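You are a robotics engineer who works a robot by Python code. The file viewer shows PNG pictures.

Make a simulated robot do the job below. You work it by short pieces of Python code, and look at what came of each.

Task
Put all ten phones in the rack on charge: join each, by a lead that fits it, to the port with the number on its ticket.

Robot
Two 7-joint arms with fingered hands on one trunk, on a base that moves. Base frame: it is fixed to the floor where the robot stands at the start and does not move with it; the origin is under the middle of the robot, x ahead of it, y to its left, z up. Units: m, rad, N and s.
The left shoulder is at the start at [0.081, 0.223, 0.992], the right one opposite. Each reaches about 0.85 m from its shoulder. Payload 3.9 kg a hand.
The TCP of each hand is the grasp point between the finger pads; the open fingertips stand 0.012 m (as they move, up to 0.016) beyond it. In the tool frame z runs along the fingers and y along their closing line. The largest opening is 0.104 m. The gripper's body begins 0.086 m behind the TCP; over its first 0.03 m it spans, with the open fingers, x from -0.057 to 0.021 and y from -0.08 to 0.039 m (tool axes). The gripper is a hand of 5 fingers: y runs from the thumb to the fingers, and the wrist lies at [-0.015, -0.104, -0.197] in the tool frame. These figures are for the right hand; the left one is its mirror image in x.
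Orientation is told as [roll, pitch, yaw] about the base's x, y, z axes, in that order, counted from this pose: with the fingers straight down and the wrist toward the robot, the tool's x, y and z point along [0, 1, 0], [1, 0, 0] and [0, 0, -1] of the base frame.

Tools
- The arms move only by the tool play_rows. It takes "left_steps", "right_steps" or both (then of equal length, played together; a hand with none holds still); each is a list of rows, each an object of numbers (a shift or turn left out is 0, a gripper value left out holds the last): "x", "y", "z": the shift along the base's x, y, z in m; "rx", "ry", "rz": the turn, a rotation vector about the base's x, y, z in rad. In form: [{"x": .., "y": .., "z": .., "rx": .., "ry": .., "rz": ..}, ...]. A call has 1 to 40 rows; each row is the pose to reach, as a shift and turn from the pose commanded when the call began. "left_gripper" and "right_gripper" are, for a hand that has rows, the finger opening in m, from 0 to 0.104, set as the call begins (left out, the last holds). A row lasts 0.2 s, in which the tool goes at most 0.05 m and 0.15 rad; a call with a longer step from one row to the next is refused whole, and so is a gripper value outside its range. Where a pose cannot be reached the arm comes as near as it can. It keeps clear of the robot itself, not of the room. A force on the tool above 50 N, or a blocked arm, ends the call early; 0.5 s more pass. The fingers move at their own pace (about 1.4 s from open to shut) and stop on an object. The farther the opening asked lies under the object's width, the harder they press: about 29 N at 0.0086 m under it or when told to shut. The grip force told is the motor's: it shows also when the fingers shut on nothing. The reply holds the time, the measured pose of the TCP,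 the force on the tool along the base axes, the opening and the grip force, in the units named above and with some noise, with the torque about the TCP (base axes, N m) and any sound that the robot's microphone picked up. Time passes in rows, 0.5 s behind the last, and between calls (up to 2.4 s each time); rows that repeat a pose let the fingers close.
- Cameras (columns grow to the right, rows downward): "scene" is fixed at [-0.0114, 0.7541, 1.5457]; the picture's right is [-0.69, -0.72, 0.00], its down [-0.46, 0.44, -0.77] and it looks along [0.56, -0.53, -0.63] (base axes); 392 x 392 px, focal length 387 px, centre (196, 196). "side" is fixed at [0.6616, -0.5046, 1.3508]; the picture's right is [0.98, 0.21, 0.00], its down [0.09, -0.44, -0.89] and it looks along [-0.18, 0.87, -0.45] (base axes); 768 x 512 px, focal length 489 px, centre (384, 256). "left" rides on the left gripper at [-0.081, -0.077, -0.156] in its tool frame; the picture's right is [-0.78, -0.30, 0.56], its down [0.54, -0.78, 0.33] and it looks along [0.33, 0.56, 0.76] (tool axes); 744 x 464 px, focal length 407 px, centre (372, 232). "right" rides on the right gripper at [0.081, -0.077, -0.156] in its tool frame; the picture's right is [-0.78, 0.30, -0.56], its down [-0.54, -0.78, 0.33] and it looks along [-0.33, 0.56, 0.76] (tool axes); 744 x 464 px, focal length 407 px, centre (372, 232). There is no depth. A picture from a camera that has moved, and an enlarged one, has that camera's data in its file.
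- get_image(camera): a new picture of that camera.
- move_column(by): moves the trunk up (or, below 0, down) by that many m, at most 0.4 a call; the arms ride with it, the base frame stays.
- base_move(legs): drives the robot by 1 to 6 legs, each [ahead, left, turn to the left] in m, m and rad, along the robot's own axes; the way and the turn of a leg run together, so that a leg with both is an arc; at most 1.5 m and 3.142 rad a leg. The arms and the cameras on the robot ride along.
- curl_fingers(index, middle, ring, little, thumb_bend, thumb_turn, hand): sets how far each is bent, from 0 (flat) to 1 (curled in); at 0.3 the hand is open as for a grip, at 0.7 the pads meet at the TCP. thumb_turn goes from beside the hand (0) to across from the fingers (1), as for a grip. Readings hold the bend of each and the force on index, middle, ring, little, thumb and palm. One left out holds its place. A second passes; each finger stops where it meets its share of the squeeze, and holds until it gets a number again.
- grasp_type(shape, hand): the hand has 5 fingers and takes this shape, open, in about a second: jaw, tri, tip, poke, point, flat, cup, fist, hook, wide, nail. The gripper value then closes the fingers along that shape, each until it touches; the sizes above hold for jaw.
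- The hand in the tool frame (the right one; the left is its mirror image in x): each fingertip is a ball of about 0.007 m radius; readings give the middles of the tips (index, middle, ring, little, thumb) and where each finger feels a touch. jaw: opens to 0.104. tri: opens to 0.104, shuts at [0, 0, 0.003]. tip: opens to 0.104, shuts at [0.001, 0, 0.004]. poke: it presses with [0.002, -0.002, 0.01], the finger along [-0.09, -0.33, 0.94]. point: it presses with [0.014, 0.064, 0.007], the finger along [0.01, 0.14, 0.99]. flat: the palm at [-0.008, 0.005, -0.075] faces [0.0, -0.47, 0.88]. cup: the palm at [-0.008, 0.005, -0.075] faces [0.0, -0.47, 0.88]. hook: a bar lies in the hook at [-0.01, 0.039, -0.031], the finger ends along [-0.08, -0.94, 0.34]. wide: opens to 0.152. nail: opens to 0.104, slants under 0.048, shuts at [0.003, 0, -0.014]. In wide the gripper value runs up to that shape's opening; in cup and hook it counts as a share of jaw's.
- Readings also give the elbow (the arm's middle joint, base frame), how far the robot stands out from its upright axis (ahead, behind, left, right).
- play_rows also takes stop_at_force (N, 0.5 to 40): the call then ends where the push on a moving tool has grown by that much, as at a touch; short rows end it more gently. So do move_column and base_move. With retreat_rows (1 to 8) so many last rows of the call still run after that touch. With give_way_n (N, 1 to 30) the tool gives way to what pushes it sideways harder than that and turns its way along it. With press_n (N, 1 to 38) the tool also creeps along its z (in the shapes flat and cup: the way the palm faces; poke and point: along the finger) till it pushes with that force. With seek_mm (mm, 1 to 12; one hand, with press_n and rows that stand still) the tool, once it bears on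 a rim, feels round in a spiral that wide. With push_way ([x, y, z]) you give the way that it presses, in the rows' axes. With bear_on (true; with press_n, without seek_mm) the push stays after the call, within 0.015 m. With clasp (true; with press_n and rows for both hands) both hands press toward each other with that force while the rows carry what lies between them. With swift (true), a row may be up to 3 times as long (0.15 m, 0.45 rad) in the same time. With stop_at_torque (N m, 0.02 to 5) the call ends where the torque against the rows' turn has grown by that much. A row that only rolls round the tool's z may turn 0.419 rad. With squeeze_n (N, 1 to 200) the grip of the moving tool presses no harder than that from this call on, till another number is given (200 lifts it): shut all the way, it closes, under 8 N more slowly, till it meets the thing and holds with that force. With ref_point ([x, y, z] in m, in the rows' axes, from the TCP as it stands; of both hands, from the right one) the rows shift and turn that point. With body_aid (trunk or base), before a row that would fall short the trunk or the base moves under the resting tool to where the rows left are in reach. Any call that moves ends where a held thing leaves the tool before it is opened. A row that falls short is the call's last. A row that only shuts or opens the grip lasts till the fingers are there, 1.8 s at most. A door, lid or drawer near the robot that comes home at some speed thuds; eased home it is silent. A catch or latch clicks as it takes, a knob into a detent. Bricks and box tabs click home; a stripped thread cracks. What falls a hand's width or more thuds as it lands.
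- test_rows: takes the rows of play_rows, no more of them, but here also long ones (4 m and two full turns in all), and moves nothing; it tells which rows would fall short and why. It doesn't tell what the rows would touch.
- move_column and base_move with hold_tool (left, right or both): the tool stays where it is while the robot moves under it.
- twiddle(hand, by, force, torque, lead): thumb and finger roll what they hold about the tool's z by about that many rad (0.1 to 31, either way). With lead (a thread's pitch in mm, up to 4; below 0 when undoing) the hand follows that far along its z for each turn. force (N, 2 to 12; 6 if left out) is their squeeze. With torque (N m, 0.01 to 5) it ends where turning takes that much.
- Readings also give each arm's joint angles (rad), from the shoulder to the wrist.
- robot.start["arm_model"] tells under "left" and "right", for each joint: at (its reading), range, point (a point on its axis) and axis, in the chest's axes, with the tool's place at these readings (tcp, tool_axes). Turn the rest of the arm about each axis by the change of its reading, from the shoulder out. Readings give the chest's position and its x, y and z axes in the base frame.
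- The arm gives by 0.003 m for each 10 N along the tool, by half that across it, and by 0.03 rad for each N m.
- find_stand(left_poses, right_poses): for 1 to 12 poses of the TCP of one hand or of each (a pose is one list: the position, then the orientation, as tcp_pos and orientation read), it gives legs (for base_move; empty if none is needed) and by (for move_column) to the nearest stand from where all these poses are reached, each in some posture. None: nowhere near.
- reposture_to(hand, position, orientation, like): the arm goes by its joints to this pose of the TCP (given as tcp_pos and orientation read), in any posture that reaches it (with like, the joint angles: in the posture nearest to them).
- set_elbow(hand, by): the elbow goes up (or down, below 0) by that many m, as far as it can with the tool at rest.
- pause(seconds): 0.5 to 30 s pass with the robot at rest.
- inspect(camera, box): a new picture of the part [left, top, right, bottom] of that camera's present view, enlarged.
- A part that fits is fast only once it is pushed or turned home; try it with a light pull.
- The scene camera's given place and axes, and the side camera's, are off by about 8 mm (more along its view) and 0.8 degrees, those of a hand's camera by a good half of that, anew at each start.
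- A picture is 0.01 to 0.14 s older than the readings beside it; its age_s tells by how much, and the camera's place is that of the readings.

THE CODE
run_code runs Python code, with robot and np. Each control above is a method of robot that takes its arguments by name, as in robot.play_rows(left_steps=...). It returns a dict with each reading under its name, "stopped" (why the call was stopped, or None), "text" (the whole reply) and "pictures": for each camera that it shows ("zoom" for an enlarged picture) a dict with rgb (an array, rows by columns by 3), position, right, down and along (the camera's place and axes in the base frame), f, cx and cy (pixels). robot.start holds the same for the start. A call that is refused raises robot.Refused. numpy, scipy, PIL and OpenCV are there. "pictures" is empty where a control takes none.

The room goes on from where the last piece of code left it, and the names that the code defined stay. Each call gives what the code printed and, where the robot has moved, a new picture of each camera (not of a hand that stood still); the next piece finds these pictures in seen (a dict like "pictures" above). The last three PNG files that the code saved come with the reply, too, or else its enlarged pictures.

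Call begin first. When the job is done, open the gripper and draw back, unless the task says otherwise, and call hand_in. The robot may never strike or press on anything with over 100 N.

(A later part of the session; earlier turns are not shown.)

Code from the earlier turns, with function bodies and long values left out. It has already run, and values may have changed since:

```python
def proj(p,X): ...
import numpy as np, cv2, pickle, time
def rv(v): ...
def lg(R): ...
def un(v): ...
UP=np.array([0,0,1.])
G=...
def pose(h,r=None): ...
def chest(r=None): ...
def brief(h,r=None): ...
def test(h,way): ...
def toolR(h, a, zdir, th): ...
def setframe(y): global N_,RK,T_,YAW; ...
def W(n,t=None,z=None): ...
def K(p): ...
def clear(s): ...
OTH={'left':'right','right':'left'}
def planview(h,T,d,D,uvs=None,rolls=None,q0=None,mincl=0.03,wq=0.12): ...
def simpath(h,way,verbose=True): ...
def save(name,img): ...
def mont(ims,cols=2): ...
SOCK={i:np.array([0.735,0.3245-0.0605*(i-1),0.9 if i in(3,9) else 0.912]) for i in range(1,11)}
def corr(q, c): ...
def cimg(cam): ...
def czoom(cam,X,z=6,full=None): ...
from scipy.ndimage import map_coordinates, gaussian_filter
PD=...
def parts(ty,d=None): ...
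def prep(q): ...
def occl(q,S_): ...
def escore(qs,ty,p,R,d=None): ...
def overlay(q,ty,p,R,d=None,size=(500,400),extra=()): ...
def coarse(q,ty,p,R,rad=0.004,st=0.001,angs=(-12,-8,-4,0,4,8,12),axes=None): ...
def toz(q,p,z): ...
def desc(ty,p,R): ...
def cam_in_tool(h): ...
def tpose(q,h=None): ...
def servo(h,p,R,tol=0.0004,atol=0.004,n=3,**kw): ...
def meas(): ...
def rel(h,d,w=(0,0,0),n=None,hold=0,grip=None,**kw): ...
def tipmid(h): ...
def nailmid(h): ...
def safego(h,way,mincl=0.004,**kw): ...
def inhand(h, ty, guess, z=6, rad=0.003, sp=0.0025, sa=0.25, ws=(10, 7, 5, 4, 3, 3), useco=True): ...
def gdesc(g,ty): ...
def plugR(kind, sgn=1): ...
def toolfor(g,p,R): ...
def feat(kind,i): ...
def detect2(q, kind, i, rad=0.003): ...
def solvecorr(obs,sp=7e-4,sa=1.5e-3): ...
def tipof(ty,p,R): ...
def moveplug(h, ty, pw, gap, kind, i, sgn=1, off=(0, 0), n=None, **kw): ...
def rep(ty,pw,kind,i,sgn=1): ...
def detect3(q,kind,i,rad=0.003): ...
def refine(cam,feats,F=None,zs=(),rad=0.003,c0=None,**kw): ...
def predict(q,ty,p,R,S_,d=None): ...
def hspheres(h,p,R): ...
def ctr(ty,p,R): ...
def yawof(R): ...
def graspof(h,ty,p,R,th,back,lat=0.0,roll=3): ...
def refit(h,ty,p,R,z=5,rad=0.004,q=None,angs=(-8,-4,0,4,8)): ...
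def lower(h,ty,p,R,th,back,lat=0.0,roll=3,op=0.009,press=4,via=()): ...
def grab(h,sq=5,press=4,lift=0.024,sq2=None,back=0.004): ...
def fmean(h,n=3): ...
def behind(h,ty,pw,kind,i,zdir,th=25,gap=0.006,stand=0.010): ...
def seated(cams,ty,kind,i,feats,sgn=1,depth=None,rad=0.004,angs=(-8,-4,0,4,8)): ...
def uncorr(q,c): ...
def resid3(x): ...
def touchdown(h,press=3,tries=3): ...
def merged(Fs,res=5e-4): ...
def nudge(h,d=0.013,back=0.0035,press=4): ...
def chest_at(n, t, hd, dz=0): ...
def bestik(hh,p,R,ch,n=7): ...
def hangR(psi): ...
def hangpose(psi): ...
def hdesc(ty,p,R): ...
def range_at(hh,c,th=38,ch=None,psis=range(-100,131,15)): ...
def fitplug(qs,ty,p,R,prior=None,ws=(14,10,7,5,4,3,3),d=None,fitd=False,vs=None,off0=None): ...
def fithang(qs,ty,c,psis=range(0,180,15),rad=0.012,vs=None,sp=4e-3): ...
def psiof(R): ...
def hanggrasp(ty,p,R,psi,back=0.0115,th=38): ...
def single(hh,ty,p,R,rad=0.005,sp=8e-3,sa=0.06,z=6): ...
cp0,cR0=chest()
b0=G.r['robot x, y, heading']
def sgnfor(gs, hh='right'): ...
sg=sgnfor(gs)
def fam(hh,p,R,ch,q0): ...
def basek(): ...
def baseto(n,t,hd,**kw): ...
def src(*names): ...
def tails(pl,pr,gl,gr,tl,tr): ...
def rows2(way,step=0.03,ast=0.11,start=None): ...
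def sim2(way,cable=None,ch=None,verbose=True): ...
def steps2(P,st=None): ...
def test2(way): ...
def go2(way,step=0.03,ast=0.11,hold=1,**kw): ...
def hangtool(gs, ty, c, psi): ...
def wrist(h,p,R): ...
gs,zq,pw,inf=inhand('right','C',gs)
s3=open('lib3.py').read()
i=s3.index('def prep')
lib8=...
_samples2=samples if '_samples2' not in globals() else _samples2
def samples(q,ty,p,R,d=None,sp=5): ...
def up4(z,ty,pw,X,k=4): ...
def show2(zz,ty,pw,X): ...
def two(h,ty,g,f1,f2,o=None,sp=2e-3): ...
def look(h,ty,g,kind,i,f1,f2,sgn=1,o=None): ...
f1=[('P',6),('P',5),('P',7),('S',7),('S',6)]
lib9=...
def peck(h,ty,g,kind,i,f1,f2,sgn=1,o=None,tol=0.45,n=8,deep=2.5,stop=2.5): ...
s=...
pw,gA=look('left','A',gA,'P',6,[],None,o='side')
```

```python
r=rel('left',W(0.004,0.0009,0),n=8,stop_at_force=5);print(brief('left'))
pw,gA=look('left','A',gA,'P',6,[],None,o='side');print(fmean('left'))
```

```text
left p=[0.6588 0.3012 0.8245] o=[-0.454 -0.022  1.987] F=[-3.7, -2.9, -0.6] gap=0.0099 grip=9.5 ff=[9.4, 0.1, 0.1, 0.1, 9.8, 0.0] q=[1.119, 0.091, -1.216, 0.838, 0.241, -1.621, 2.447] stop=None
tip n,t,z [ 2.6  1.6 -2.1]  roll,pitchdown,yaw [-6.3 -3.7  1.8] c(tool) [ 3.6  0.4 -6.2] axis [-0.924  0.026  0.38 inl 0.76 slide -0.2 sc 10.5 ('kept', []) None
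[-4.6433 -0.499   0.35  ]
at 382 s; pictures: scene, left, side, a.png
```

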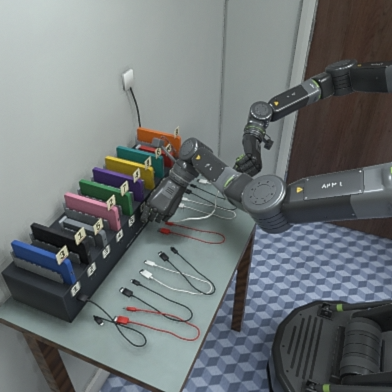

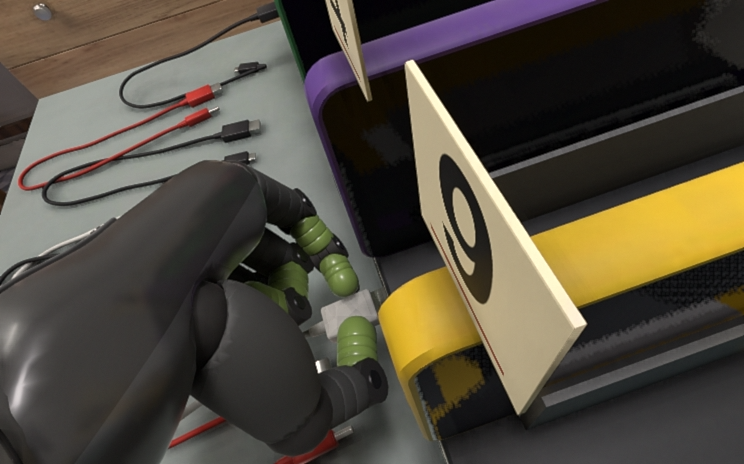

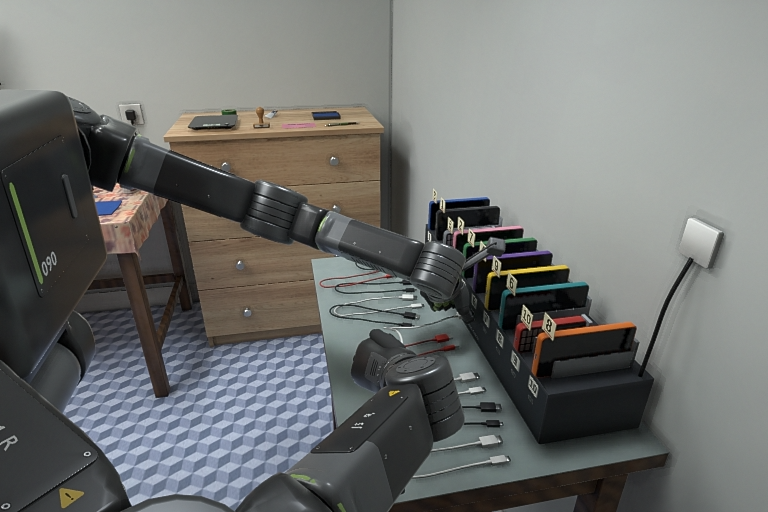

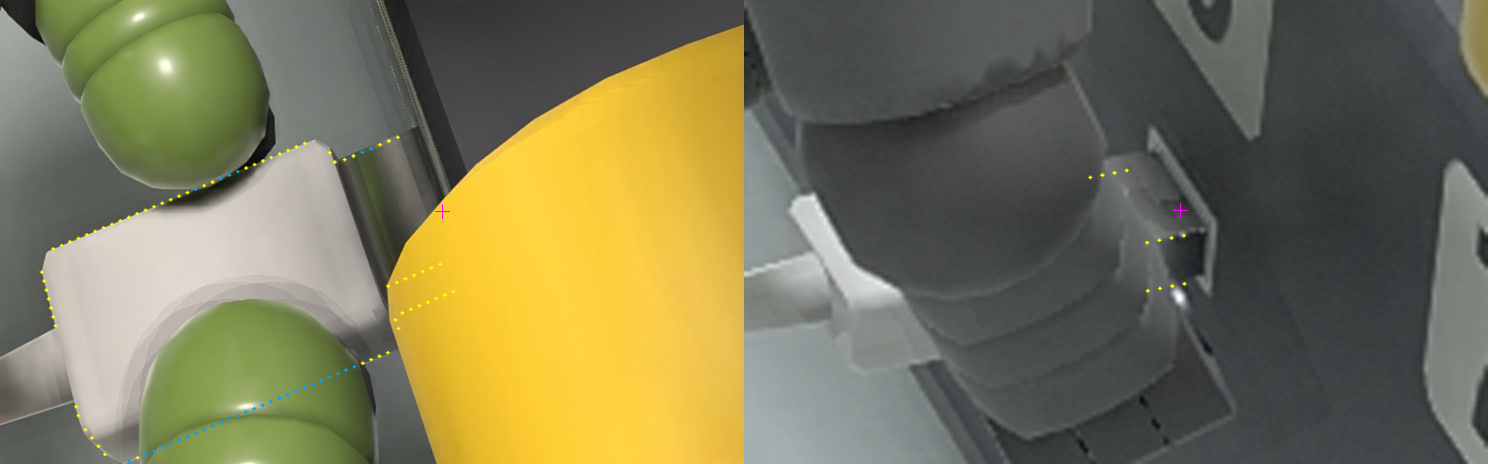

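```python
print(G.r['left_fingertips'][::4],G.r.get('left_touch'))
r=rel('left',W(0.000,0.0,0.0016),n=4,hold=1);print(brief('left'),G.r['left_fingertips'][::4])
pw,gA=look('left','A',gA,'P',6,[],None,o='side');print(fmean('left'))
r=rel('left',W(0.003,0.0,0.0004),n=8,stop_at_force=3);print(brief('left'),G.r['left_fingertips'][::4],G.r.get('left_touch'))
pw,gA=look('left','A',gA,'P',6,[],None,o='side');print(fmean('left'))
```

```text
[[-0.0033, 0.0122, -0.013], [-0.0026, -0.0144, -0.015]] [[0.0009, 0.0077, -0.0083], None, None, None, [0.0007, -0.0091, -0.0076]]
left p=[0.658  0.2996 0.8263] o=[-0.454 -0.024  1.986] F=[-3.4, -2.4, 0.2] gap=0.0099 grip=9.9 ff=[8.9, 0.0, 0.0, 0.0, 9.7, 0.0] q=[1.119, 0.093, -1.215, 0.841, 0.241, -1.623, 2.445] stop=None [[-0.0033, 0.0122, -0.013], [-0.0026, -0.0144, -0.015]]
tip n,t,z [ 1.8  1.6 -1.2]  roll,pitchdown,yaw [-5.7 -1.3  0.5] c(tool) [ 3.5  0.3 -6.8] axis [-0.908  0.001  0.41 inl 0.78 slide -0.2 sc 7.6 ('kept', []) None
[-4.5016 -0.7774 -0.2   ]
  ! ["stopped in row 8 (left hand): the force on the tool changed by as much as was asked; the commanded pose now lies on the row's line, as far along as the tool got"]
left p=[0.6595 0.3015 0.8257] o=[-0.455 -0.024  1.986] F=[-0.6, -1.1, 0.6] gap=0.0089 grip=10.6 ff=[7.4, 0.0, 0.0, 0.0, 7.8, 0.0] q=[1.121, 0.089, -1.211, 0.833, 0.239, -1.62, 2.443] stop=stopped in row 8 (left hand): the force on the tool changed by as much as was asked; the commanded pose now lies on the row's line, as far along as the tool got [[-0.0036, 0.0111, -0.0127], [-0.0044, -0.0146, -0.0154]] [[-0.0002, 0.0063, -0.0074], None, None, None, [-0.001, -0.0104, -0.0071]]
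tip n,t,z [ 3.2 -0.7  2.5]  roll,pitchdown,yaw [-6.  -0.7  2.6] c(tool) [ 5.1 -0.8 -7.6] axis [-0.902  0.035  0.43 inl 0.79 slide -4.0 sc 4.0 ('kept', []) None
[-0.1674 -1.1252  0.15  ]
at 387 s; pictures: scene, side, a.png
```

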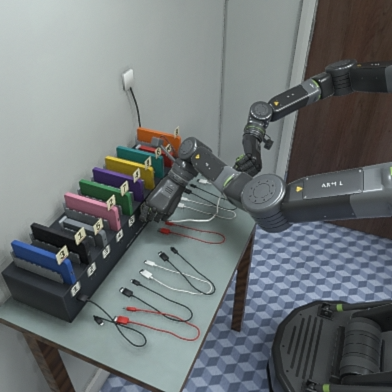

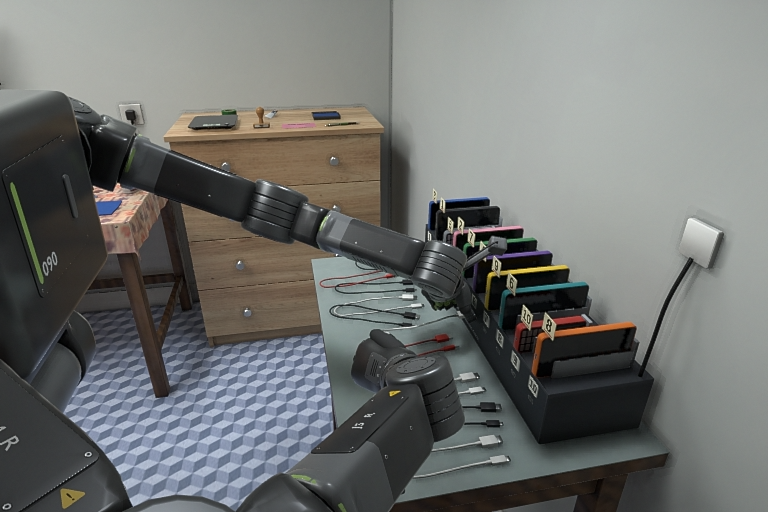

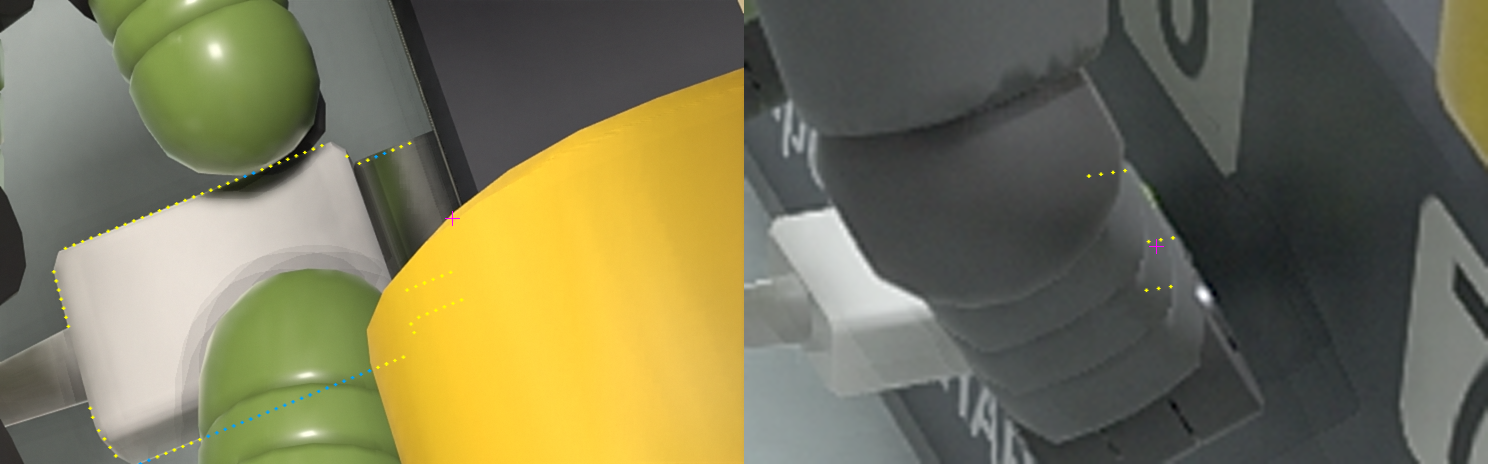

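```python
lib10='''
def rview(cam,X,feats,rad=0.005):
    F=cimg(cam);z=czoom(cam,X,full=F)
    if cam in OTH:
        c,inf=refine(cam,feats,F,[z],rad=rad)
        if np.linalg.norm(c[:3])>0.0045 or not c.any():print('refine kept',inf);c=getattr(G,'c1',np.zeros(6))
        G.c1=c;z=corr(z,c);G.tp=tpose(corr(F,c))
    return z
def seated(cams,ty,kind,i,feats,sgn=1,depth=None,angs=(-8,-4,0,4,8),pit=(0,5,10)):
    Rd=plugR(kind,sgn);X=feat(kind,i);G.clip=X@N_;zs=[rview(cam,X-N_*0.012,feats) for cam in cams]
    L=PD[ty][3]*1e-3;best=None;C=[]
    for d in (np.arange(0.001,L+0.0006,0.0007) if depth is None else [depth]):
        for a in angs:
          for b in pit:
            R=rv(UP*np.radians(a))@rv(-T_*np.radians(b))@Rd;p=X+R[:,0]*(d-L);C.append((escore(zs,ty,p,R),d,p,R))
    for s,d,p,R in sorted(C,key=lambda c:-c[0])[:3]:
        pr=lambda a,b:np.r_[K(a+b[:,0]*(L-d)-X)[1:]/4e-4,lg(b@Rd.T)/0.1]
        o=fitplug(zs,ty,p,R,pr,ws=(10,7,5,4,3,3))
        if best is None or o[2]['score']>best[2]['score']:best=o
    pw=best[:2];print('seated?',rep(ty,pw,kind,i,sgn),'of',PD[ty][3],'inl %.2f'%best[2]['inl'])
    show2(zs,ty,pw,X);return pw
'''
open('lib10.py','w').write(lib10);exec(lib10)
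r=rel('left',[0,0,0],n=1,hold=4,grip=0.026);print(brief('left'))
r=rel('left',W(-0.030,0,0.002),n=6,hold=1,stop_at_force=3);print(brief('left'))
pw=seated(['left','side'],'A','P',6,[('P',5),('P',7),('S',7),('S',6),('P',8)])
```

```text
left p=[0.66   0.302  0.8254] o=[-0.455 -0.024  1.986] F=[-0.14, -0.26, -0.06] gap=0.0257 grip=0.0 ff=[0.0, 0.1, 0.1, 0.0, 0.1, 0.1] q=[1.122, 0.087, -1.211, 0.827, 0.239, -1.618, 2.442] stop=None
left p=[0.6319 0.2903 0.8294] o=[-0.455 -0.024  1.986] F=[-0.3, 0.9, -0.2] gap=0.0257 grip=0.0 ff=[0.0, 0.0, 0.0, 0.0, 0.1, 0.0] q=[1.068, 0.173, -1.204, 1.052, 0.227, -1.737, 2.482] stop=None
seated? tip n,t,z [ 3.3 -0.3  0.3]  roll,pitchdown,yaw [ 2.1 -8.5  3.6] of 9 inl 0.80
at 391 s; pictures: scene, left, side, a.png
```

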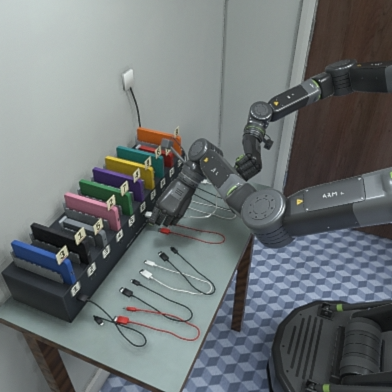

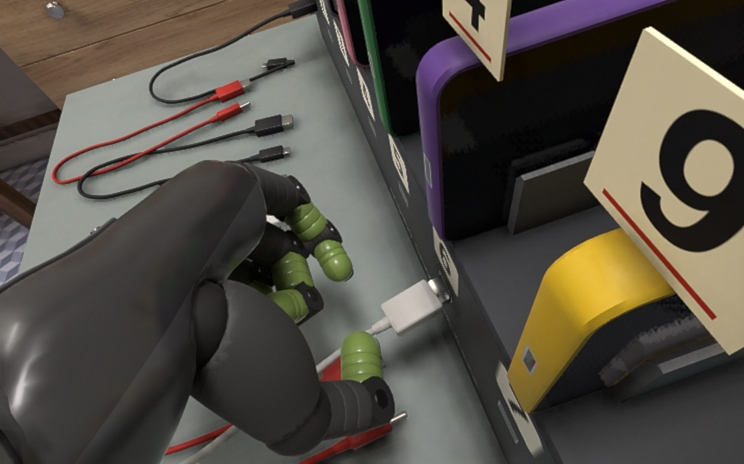

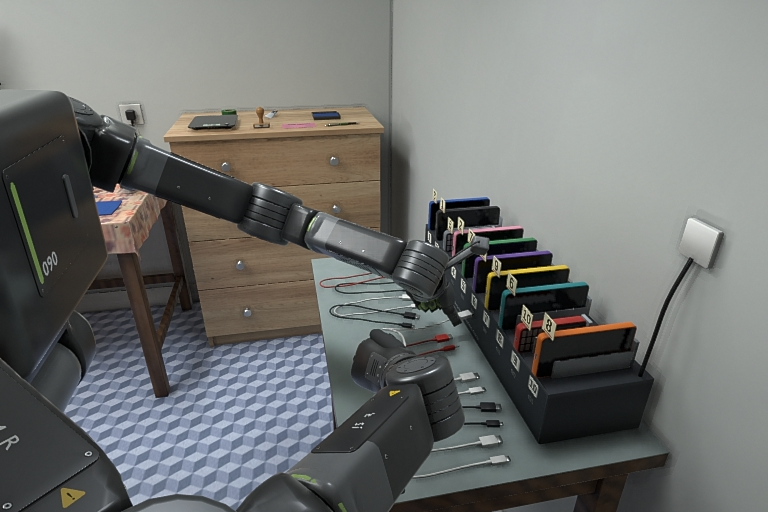

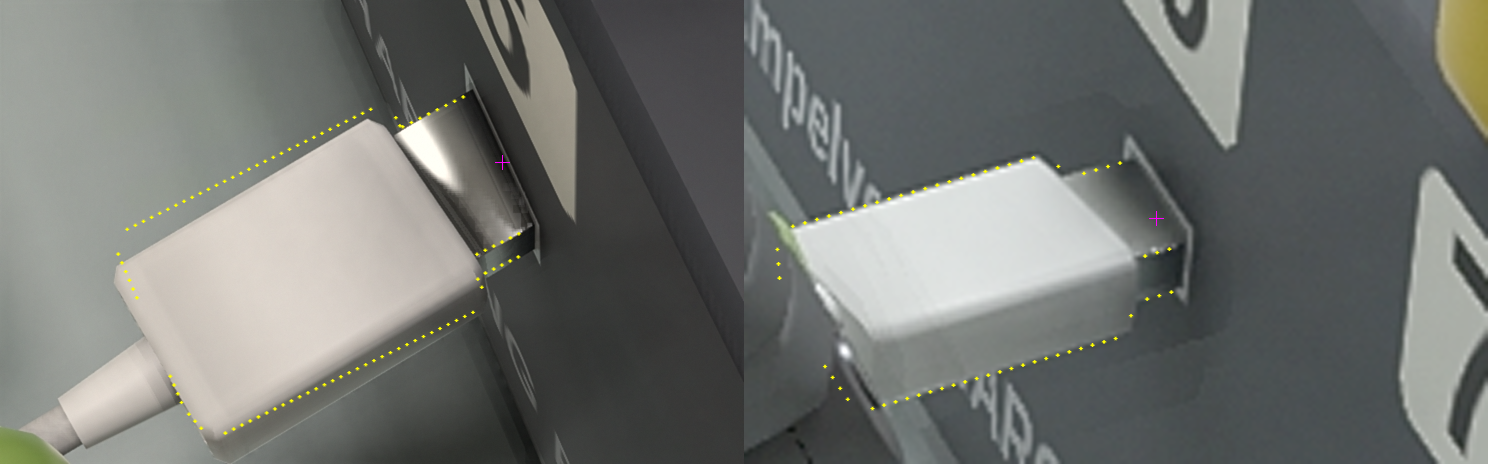

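```python
lib10b='''
def gscore(q,ty,p,R):
    prep(q)
    if 'gx' not in q:
        s=gaussian_filter(q['sm'],(2,2,0));q['gx']=np.gradient(s,axis=1);q['gy']=np.gradient(s,axis=0)
    k=q['f']/((p-q['position'])@q['along'])*1e-3
    S_=samples(q,ty,p,R,sp=max(4,k));S_=S_[occl(q,S_)]
    if len(S_)==0:return 0
    w=max(1,int(k*0.35));o=np.arange(-w,w+1);H,Wd=q['gm'].shape
    u=np.clip(S_[:,6:7]+o*S_[:,4:5],0,Wd-1).astype(int);v=np.clip(S_[:,7:8]+o*S_[:,5:6],0,H-1).astype(int)
    e=np.linalg.norm(q['gx'][v,u]*S_[:,4,None,None]+q['gy'][v,u]*S_[:,5,None,None],axis=2).max(1)
    return np.minimum(e,6).mean()
def seatfit(zs,ty,kind,i,sgn=1,depths=None,angs=range(-12,13,3),pit=(-3,0,4,8,12)):
    Rd=plugR(kind,sgn);X=feat(kind,i);L=PD[ty][3]*1e-3;best=None;C=[]
    for d in (np.arange(0.001,L+0.0008,0.0009) if depths is None else depths):
        for a in angs:
          for b in pit:
            R=rv(UP*np.radians(a))@rv(-T_*np.radians(b))@Rd;p=X+R[:,0]*(d-L);C.append((sum(gscore(z,ty,p,R) for z in zs),d,p,R))
    for s,d,p,R in sorted(C,key=lambda c:-c[0])[:5]:
        pr=lambda a,b:np.r_[K(a+b[:,0]*(L-d)-X)[1:]/4e-4,lg(b@Rd.T)/0.12]
        o=fitplug(zs,ty,p,R,pr,ws=(12,9,6,4,3,3))
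        if best is None or o[2]['score']>best[2]['score']:best=o
    return best
def seated(cams,ty,kind,i,feats,sgn=1,**kw):
    X=feat(kind,i);G.clip=X@N_;zs=[rview(cam,X-N_*0.012,feats) for cam in cams]
    best=seatfit(zs,ty,kind,i,sgn,**kw)
    pw=best[:2];print('seated?',rep(ty,pw,kind,i,sgn),'of',PD[ty][3],'inl %.2f score %.1f'%(best[2]['inl'],best[2]['score']))
    show2(zs,ty,pw,X);return pw
'''
open('lib10.py','a').write(lib10b);exec(lib10b)
t0=time.time();pw=seated(['left','side'],'A','P',6,[('P',5),('P',7),('S',7),('S',6),('P',8)]);print(time.time()-t0,G.c1)
```

```text
seated? tip n,t,z [2.7 0.2 0.1]  roll,pitchdown,yaw [ 2.4 -4.3 10.5] of 9 inl 0.74 score 12.9
19.333040237426758 [ 0.0015  0.001   0.0009 -0.0012 -0.0001  0.0009]
at 391 s; pictures: a.png
```

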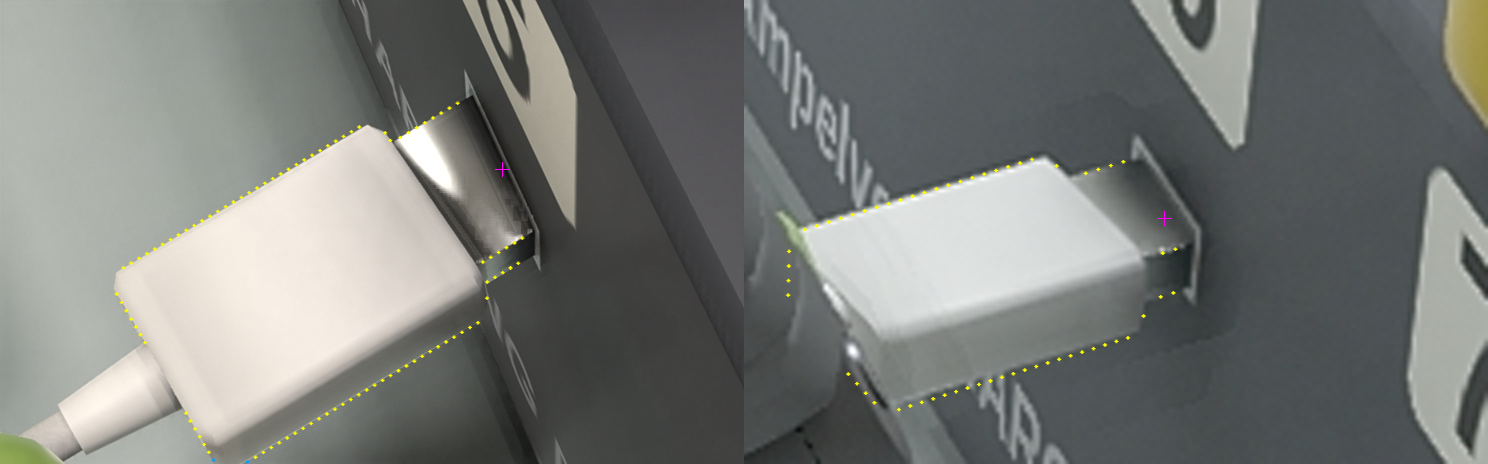

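```python
lib11='''
def nb(kind,i):
    return [(k,j) for k in ('P','S') for j in (i-1,i,i+1,i+2,i-2) if 1<=j<=10 and (k,j) not in G.used and (k,j)!=(kind,i)]
def cpose(h,feats):
    F=cimg(h);c,inf=refine(h,feats,F,rad=0.005)
    if np.linalg.norm(c[:3])>0.0045 or not c.any():print('refine kept',inf);c=getattr(G,'c1',np.zeros(6))
    G.c1=c;return tpose(corr(F,c))
def behind(h,ty,pw,kind,i,zdir,th=26,gap=0.005,stand=0.010,feats=None):
    feats=feats or nb(kind,i)
    rear=pw[0]-pw[1][:,0]*PD[ty][0]*1e-3;Rg=toolR(h,N_,zdir,th);cg=rear-pw[1][:,0]*stand;pg=cg-Rg@(nailmid(h)+[0,-0.0008,0.0008])
    print('clear %.3f'%clear(hspheres(h,pg+N_*0.008,Rg)).min())
    pt,Rt=cpose(h,feats);rel(h,pg-N_*0.003-pt,lg(Rg@Rt.T),n=4,hold=1)
    pt,Rt=cpose(h,feats);print('off',np.round(K(pt-pg)*1000,1))
    r=rel(h,pg-pt,n=3,hold=5,grip=gap);print('gap',r[h+'_finger_gap'],r[h+'_finger forces'][::4],r[h+'_fingertips'][::4])
    r=rel(h,pw[1][:,0]*0.007,n=10,stop_at_force=1.5);pt,Rt=cpose(h,feats);b=pt+Rt@(nailmid(h)+[0,-0.0008,0.0008]);e=K(b-feat(kind,i));print('balls at',np.round(e*1000,1),r['stopped'] is not None)
    return e
'''
open('lib11.py','w').write(lib11);exec(lib11)
G.used={('P',1),('P',6)}
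e=behind('left','A',pw,'P',6,-UP)
r=rel('left',W(0.0008,-e[1],-e[2]-0.0007),n=8,hold=1);print(brief('left'))
pw=seated(['left','side'],'A','P',6,nb('P',6))
```

```text
clear 0.017
off [-3.8 -1.5 -1. ]
gap 0.005 [0.1, 0.1] [[-0.0029, 0.0095, -0.0137], [-0.0033, -0.0098, -0.015]]
  ! ["stopped in row 6 (left hand): the force on the tool changed by as much as was asked; the commanded pose now lies on the row's line, as far along as the tool got"]
balls at [-37.1  -5.6  -2.5] True
left p=[0.6401 0.292  0.8191] o=[-0.455  0.     1.971] F=[-1.5, -0.6, -0.7] gap=0.0055 grip=0.0 ff=[1.5, 0.1, 0.1, 0.0, 1.0, 0.0] q=[1.059, 0.159, -1.19, 1.004, 0.222, -1.676, 2.466] stop=None
seated? tip n,t,z [2.6 0.1 0. ]  roll,pitchdown,yaw [ 1.5 -2.4 -1.8] of 9 inl 0.74 score 11.2
at 398 s; pictures: scene, left, side, a.png
```

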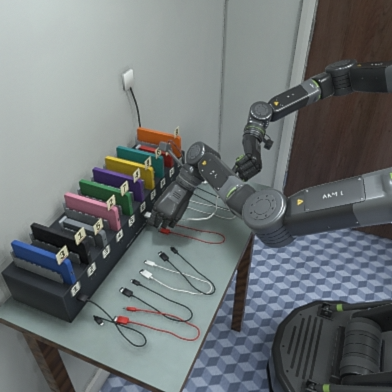

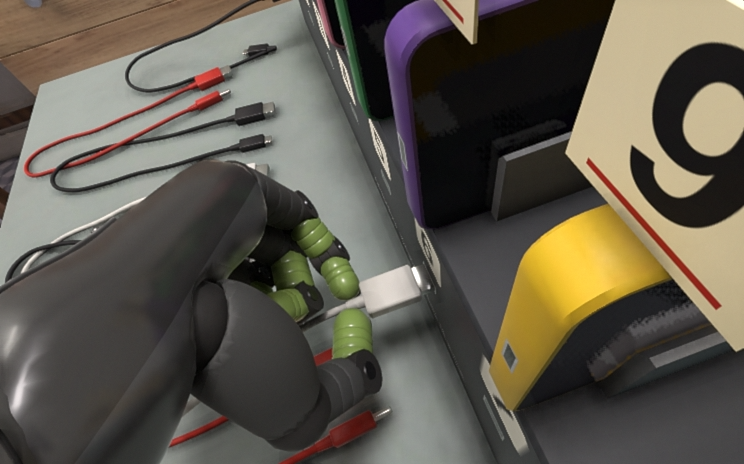

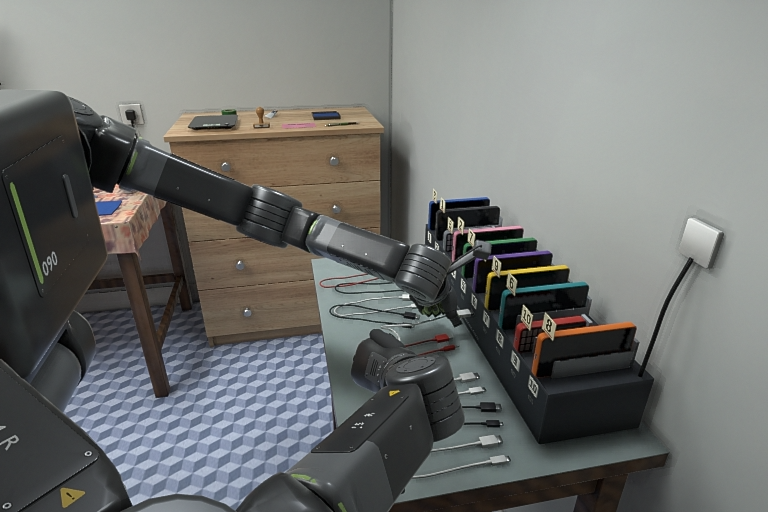

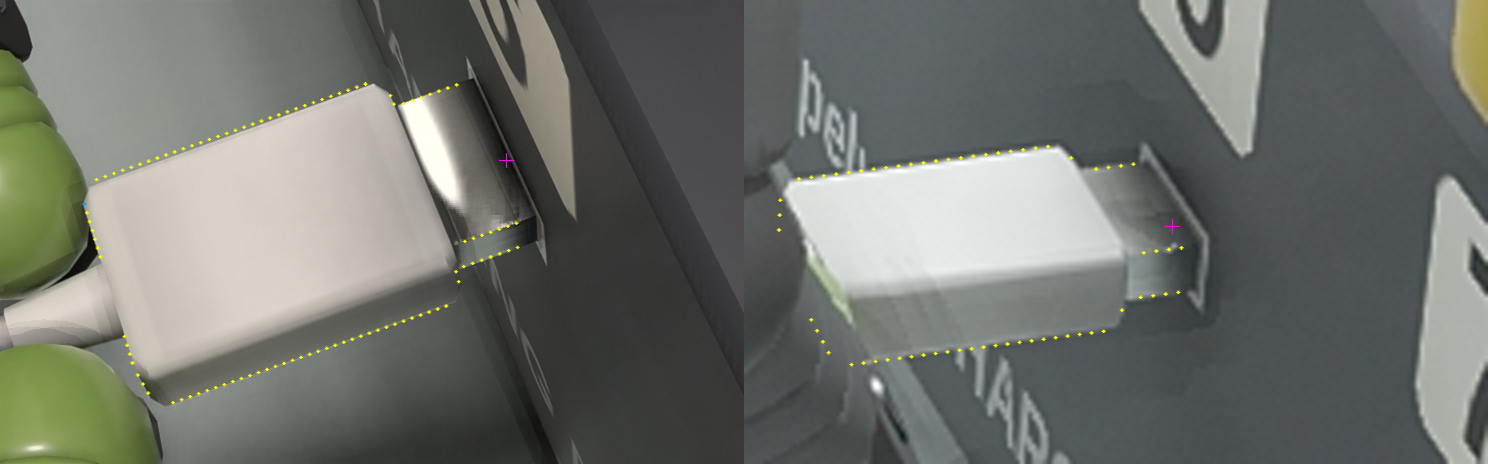

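```python
r=rel('left',W(0.012,-0.0005,0.0008),n=20,stop_at_force=13);print(brief('left'))
pw=seated(['left','side'],'A','P',6,nb('P',6),angs=(-4,0,4),pit=(0,4))
```

```text
! ['heard: snap', "stopped in row 20 (left hand): the force on the tool changed by as much as was asked; the commanded pose now lies on the row's line, as far along as the tool got"]
left p=[0.6449 0.2923 0.8187] o=[-0.455 -0.002  1.97 ] F=[-5.1, -3.4, -0.1] gap=0.006 grip=0.1 ff=[0.1, 0.0, 0.0, 0.0, 5.8, 0.0] q=[1.068, 0.136, -1.185, 0.951, 0.216, -1.651, 2.454] stop=stopped in row 20 (left hand): the force on the tool changed by as much as was asked; the commanded pose now lies on the row's line, as far along as the tool got
seated? tip n,t,z [ 9.4  0.4 -0. ]  roll,pitchdown,yaw [-9.6 -2.3  0.1] of 9 inl 0.76 score 12.9
at 403 s; pictures: scene, left, side, a.png
```

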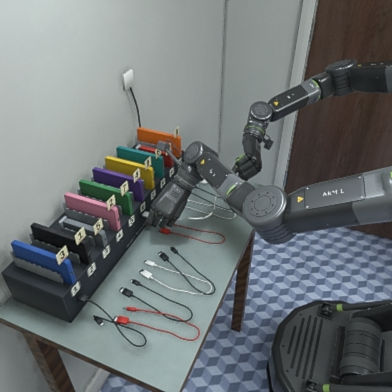

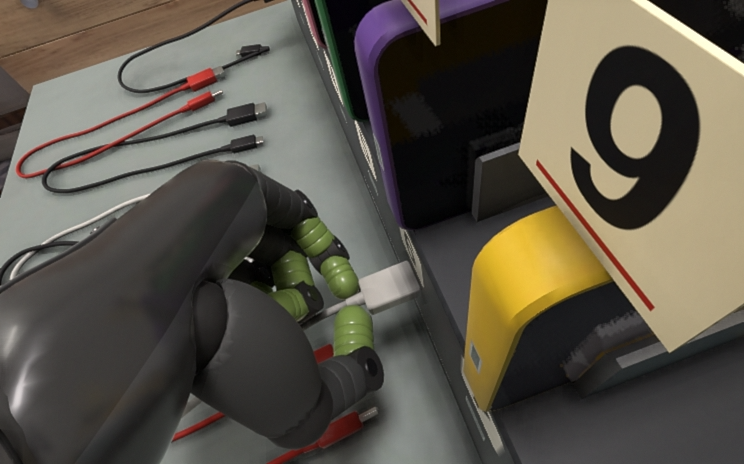

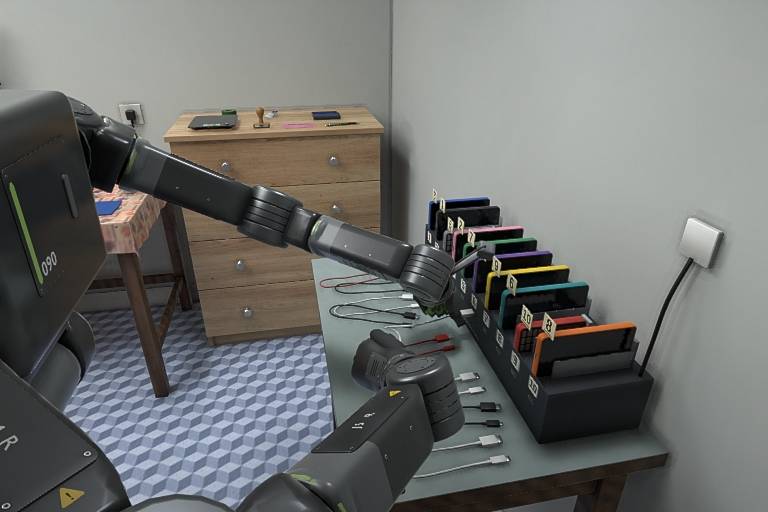

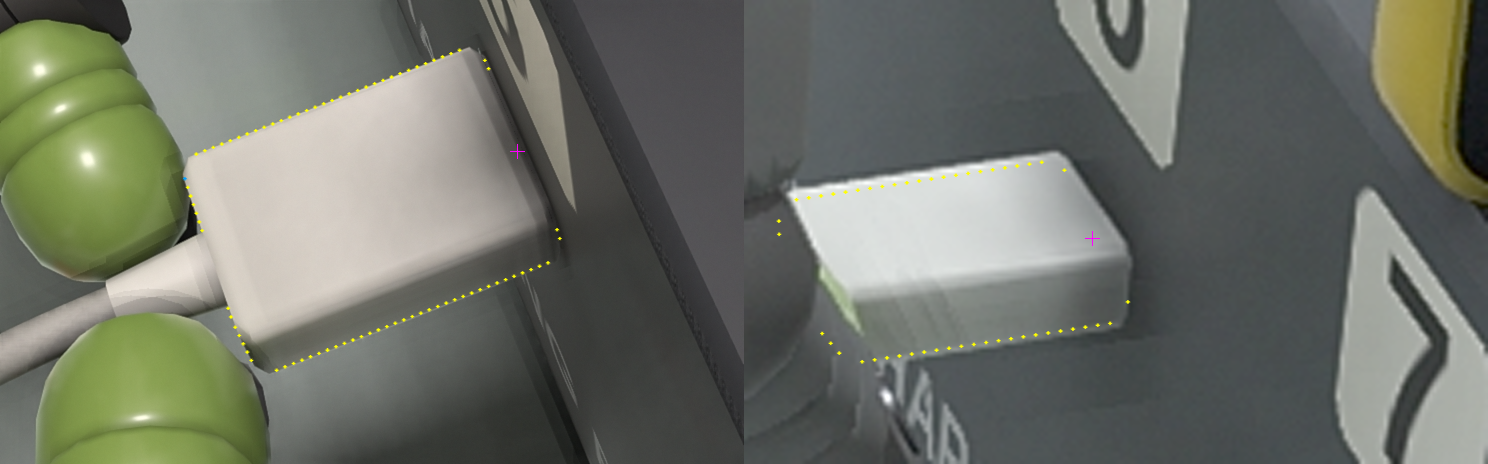

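```python
def setchest():
    global cp0,cR0,b0
    cp0,cR0=chest();b0=np.array(G.r['robot x, y, heading'])
r=rel('left',W(-0.006,0,0),n=2,hold=4,grip=0.03)
r=rel('left',W(-0.03,0,0.06),n=5,stop_at_force=4);print(brief('left'))
p,R=pose('left')
way=[(W(0.60,0.12,0.98),R),(W(0.48,0.25,1.02),toolR('left',N_*0.7-T_*0.7,-UP,20))]
simpath('left',way);r=safego('left',way,hold=1);print(brief('left'))
setchest()
gs,zq,pw,inf=inhand('right','C',gs);print(gdesc(gs,'C'),inf['inl'])
Rin=toolfor(gs,feat('S',8),plugR('S',sg));Rp=toolfor(gs,feat('S',8)-N_*0.04,plugR('S',sg));print(K(Rin[0]),np.round(clear(hspheres('right',*Rin))*1000))
for n in (0.03,0.07,0.11):
    s=''
    for t in (-0.15,-0.07,0.0,0.07):
        ch=chest_at(n,t,0);a=fam('right',*Rin,ch,np.array([1.2,0.2,-1.2,1.0,-2.0,1.6,-0.3]));b=fam('right',*Rp,ch,a[1]);s+='  t%.2f: %.2f %.2f'%(t,a[0],b[0])
    print(n,s,np.round(a[1],2))
```

```text
left p=[0.6146 0.2827 0.8784] o=[-0.454  0.     1.969] F=[0.7, -0.2, 0.7] gap=0.0314 grip=0.1 ff=[0.1, 0.0, 0.0, 0.0, 0.1, 0.0] q=[1.072, 0.25, -1.129, 1.286, 0.234, -1.892, 2.436] stop=None
sim maxerr 0.063 minmarg 0.05 clear 0.065 other 0.111 [ 0.63  0.12  0.57  2.26 -0.05 -1.96  0.24]
left p=[0.3405 0.4184 1.0206] o=[-0.348  0.002  1.194] F=[-0.6, 0.3, 0.3] gap=0.0314 grip=0.0 ff=[0.0, 0.1, 0.0, 0.1, 0.0, 0.0] q=[1.421, 1.606, -1.328, 2.267, 0.979, -1.255, 1.66] stop=None
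c(tool) [-0.2  0.2  3.6] axis [ 0.883 -0.124  0.453] y [-0.456 -0.002  0.89 ] 0.946236559139785
[ 0.7189 -0.1045  0.9149] [ 11.   6.  31.  49.  67.  12.   5.  42.  55.  27.  79. 103. 105.  22.  43.]
0.03   t-0.15: -1.31 -0.82  t-0.07: -0.47 -0.35  t0.00: -0.23 -10.44  t0.07: 0.40 0.43 [ 1.54 -0.01 -1.94  0.59 -2.07  1.5  -0.57]
0.07   t-0.15: -1.79 -1.80  t-0.07: -0.35 0.21  t0.00: 0.33 0.35  t0.07: 0.43 0.39 [ 1.61  0.13 -2.    0.97 -2.02  1.57 -0.36]
0.11   t-0.15: -1.67 -0.32  t-0.07: 0.21 0.27  t0.00: 0.35 0.33  t0.07: 0.39 0.36 [ 1.67  0.21 -2.05  1.22 -1.98  1.62 -0.21]
at 412 s; pictures: scene, left, side, 1114_zoom.png
```

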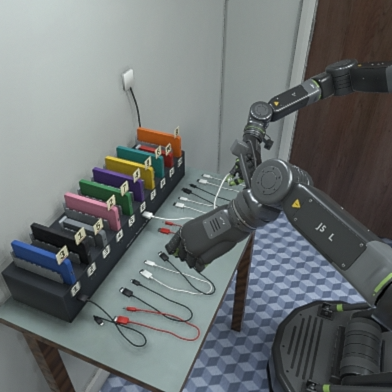

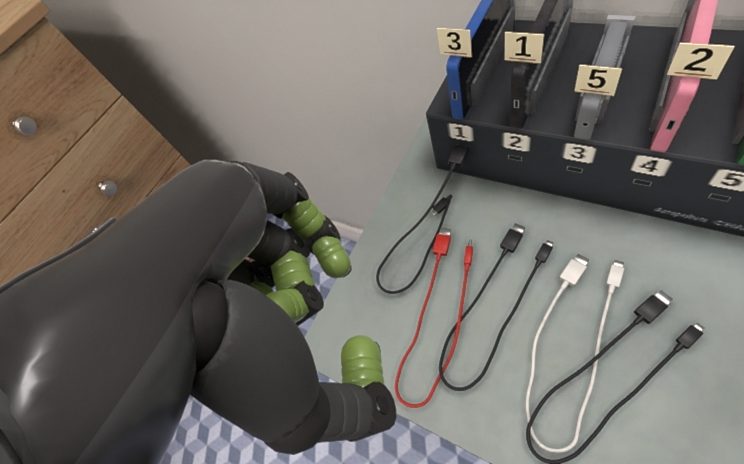

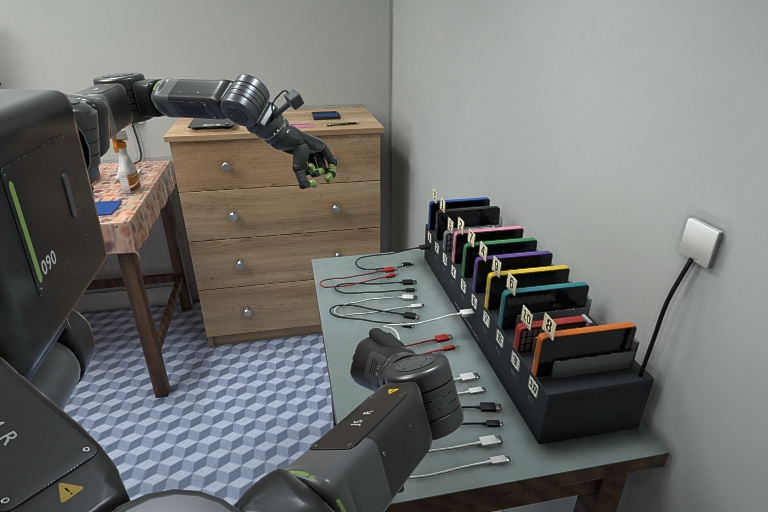

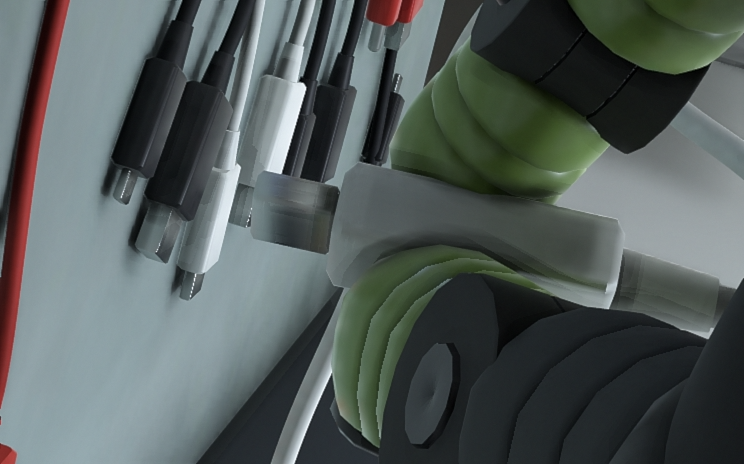

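```python
baseto(0.075,0.02,0,hold_tool='right');print(brief('right'))
gs,zq,pw,inf=inhand('right','C',gs);print(gdesc(gs,'C'),inf['inl'])
Rp=toolfor(gs,feat('S',8)-N_*0.045,plugR('S',sg));p,R=pose('right')
mid=(W(0.60,-0.12,0.91),rv(lg(Rp[1]@R.T)*0.75)@R);print(np.degrees(np.linalg.norm(lg(Rp[1]@R.T))))
way=[mid,Rp];simpath('right',way);print(test('right',way)[:300])
```

```text
base [0.07  0.014 0.146] None []
right p=[0.5709 0.0527 0.8738] o=[-0.976 -0.002  2.85 ] F=[0.4, -0.9, -0.8] gap=0.0026 grip=11.7 ff=[10.0, 0.0, 0.0, 0.0, 9.9, 0.0] q=[1.063, 1.002, -1.375, 1.445, -0.63, 1.077, 0.288] stop=None
c(tool) [-0.1  0.1  3.2] axis [ 0.874 -0.119  0.472] y [-0.475  0.001  0.88 ] 0.8947368421052632
138.65198136116285
sim maxerr 0.000 minmarg 0.36 clear 0.051 other 0.303 [ 1.67  0.08 -2.07  1.17 -1.94  1.64 -0.15]
every row is in reach
right fingertips at the last pose, as now bent (base frame): [[0.666, 0.164, 0.911], [0.626, 0.161, 0.962], [0.609, 0.158, 0.96], [0.597, 0.156, 0.958], [0.66, 0.179, 0.911]]
at 416 s; pictures: scene, right, left, side, 1118_zoom.png
```

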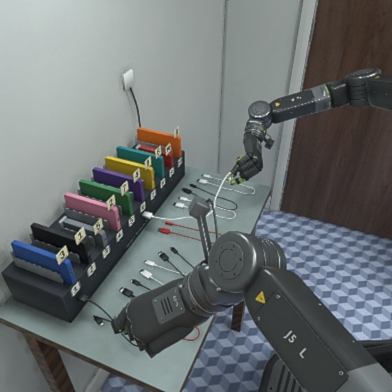

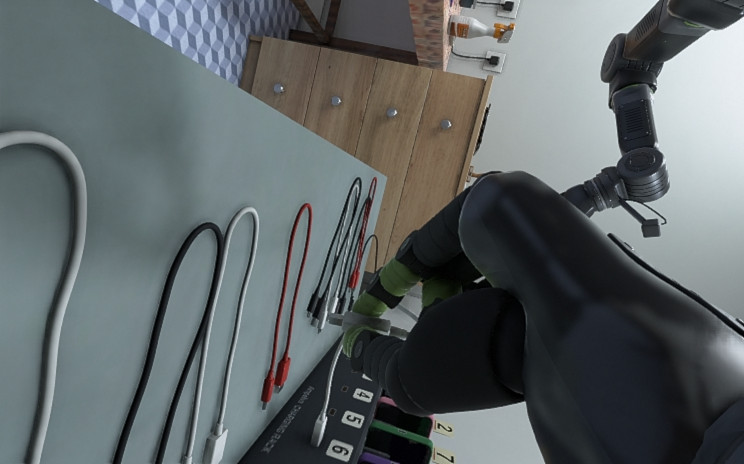

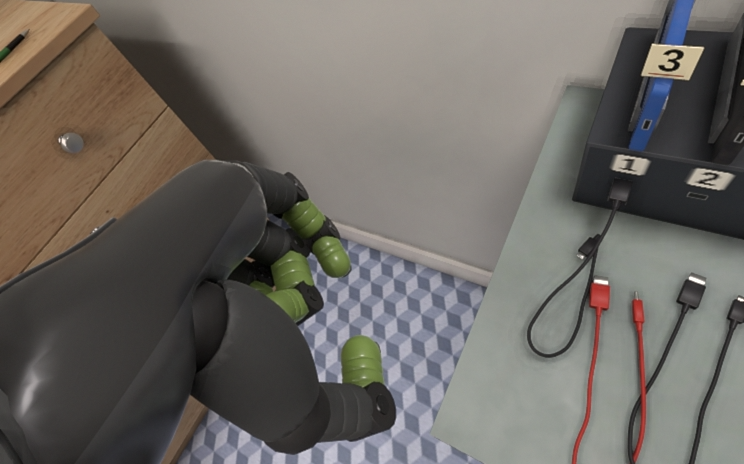

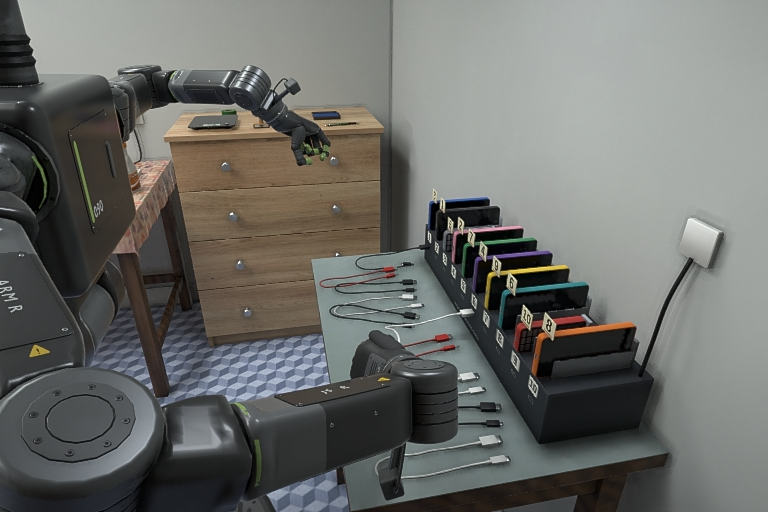

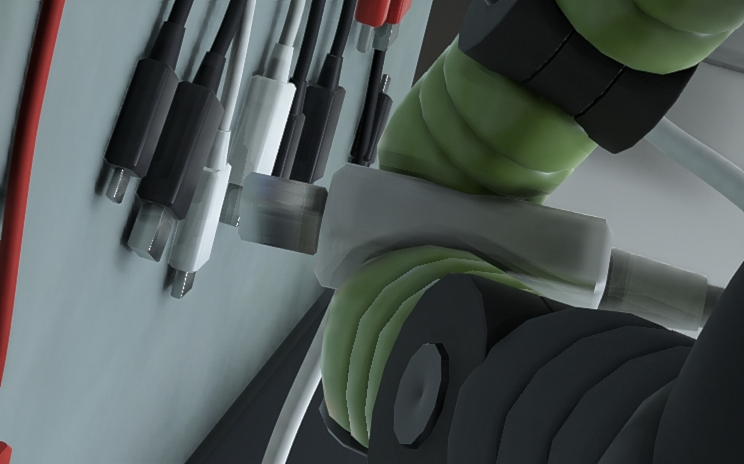

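```python
r=safego('right',way,ast=0.08,hold=1);print(brief('right'))
G.clip=SOCK[8][0]
gs,zq,pw,inf=inhand('right','C',gs);print(gdesc(gs,'C'),inf['inl'],rep('C',pw,'S',8,sg))
zs=czoom('side',pw[0]);zc=czoom('scene',pw[0]);show2([zq,zs,zc],'C',pw,feat('S',8))
for d,D in (((0.25,-1,-0.1),0.28),((0.35,-1,-0.3),0.28),((0.15,-1,0.0),0.33)):
    o=planview('left',feat('S',8)-N_*0.01,W(d),D)
    print(d,[(round(a[0],2),a[4],a[5],round(a[6],3),np.round(K(a[1]),2).tolist()) for a in o[:3]])
```

```text
right p=[0.6584 0.1712 0.9129] o=[ 0.492  0.005 -1.289] F=[-0.5, -0.7, 0.0] gap=0.0026 grip=11.8 ff=[10.1, 0.1, 0.0, 0.0, 10.2, 0.0] q=[1.665, 0.093, -2.051, 1.187, -1.95, 1.649, -0.14] stop=None
c(tool) [-0.3  0.5  3.9] axis [ 0.872 -0.097  0.479] y [-0.482 -0.006  0.876] 0.9629629629629629 tip n,t,z [-37.8   0.1  -2.3]  roll,pitchdown,yaw [ 0.6  0.7 -1.6]
(0.25, -1, -0.1) [(np.float64(0.35), -140, (180, 20), np.float64(0.049), [0.62, -0.02, 0.89]), (np.float64(0.34), -160, (180, 20), np.float64(0.04), [0.62, -0.02, 0.92]), (np.float64(0.31), -140, (130, -70), np.float64(0.037), [0.61, -0.02, 0.94])]
(0.35, -1, -0.3) [(np.float64(0.39), -120, (180, 20), np.float64(0.055), [0.63, -0.02, 0.89]), (np.float64(0.36), -100, (130, -70), np.float64(0.057), [0.61, -0.02, 0.9]), (np.float64(0.35), -100, (180, 20), np.float64(0.042), [0.64, -0.0, 0.87])]
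(0.15, -1, 0.0) [(np.float64(0.32), -160, (180, 20), np.float64(0.037), [0.62, 0.04, 0.91]), (np.float64(0.31), -180, (180, 20), np.float64(0.037), [0.62, 0.04, 0.94]), (np.float64(0.3), -140, (180, 20), np.float64(0.033), [0.62, 0.04, 0.88])]
at 423 s; pictures: scene, right, side, a.png
```

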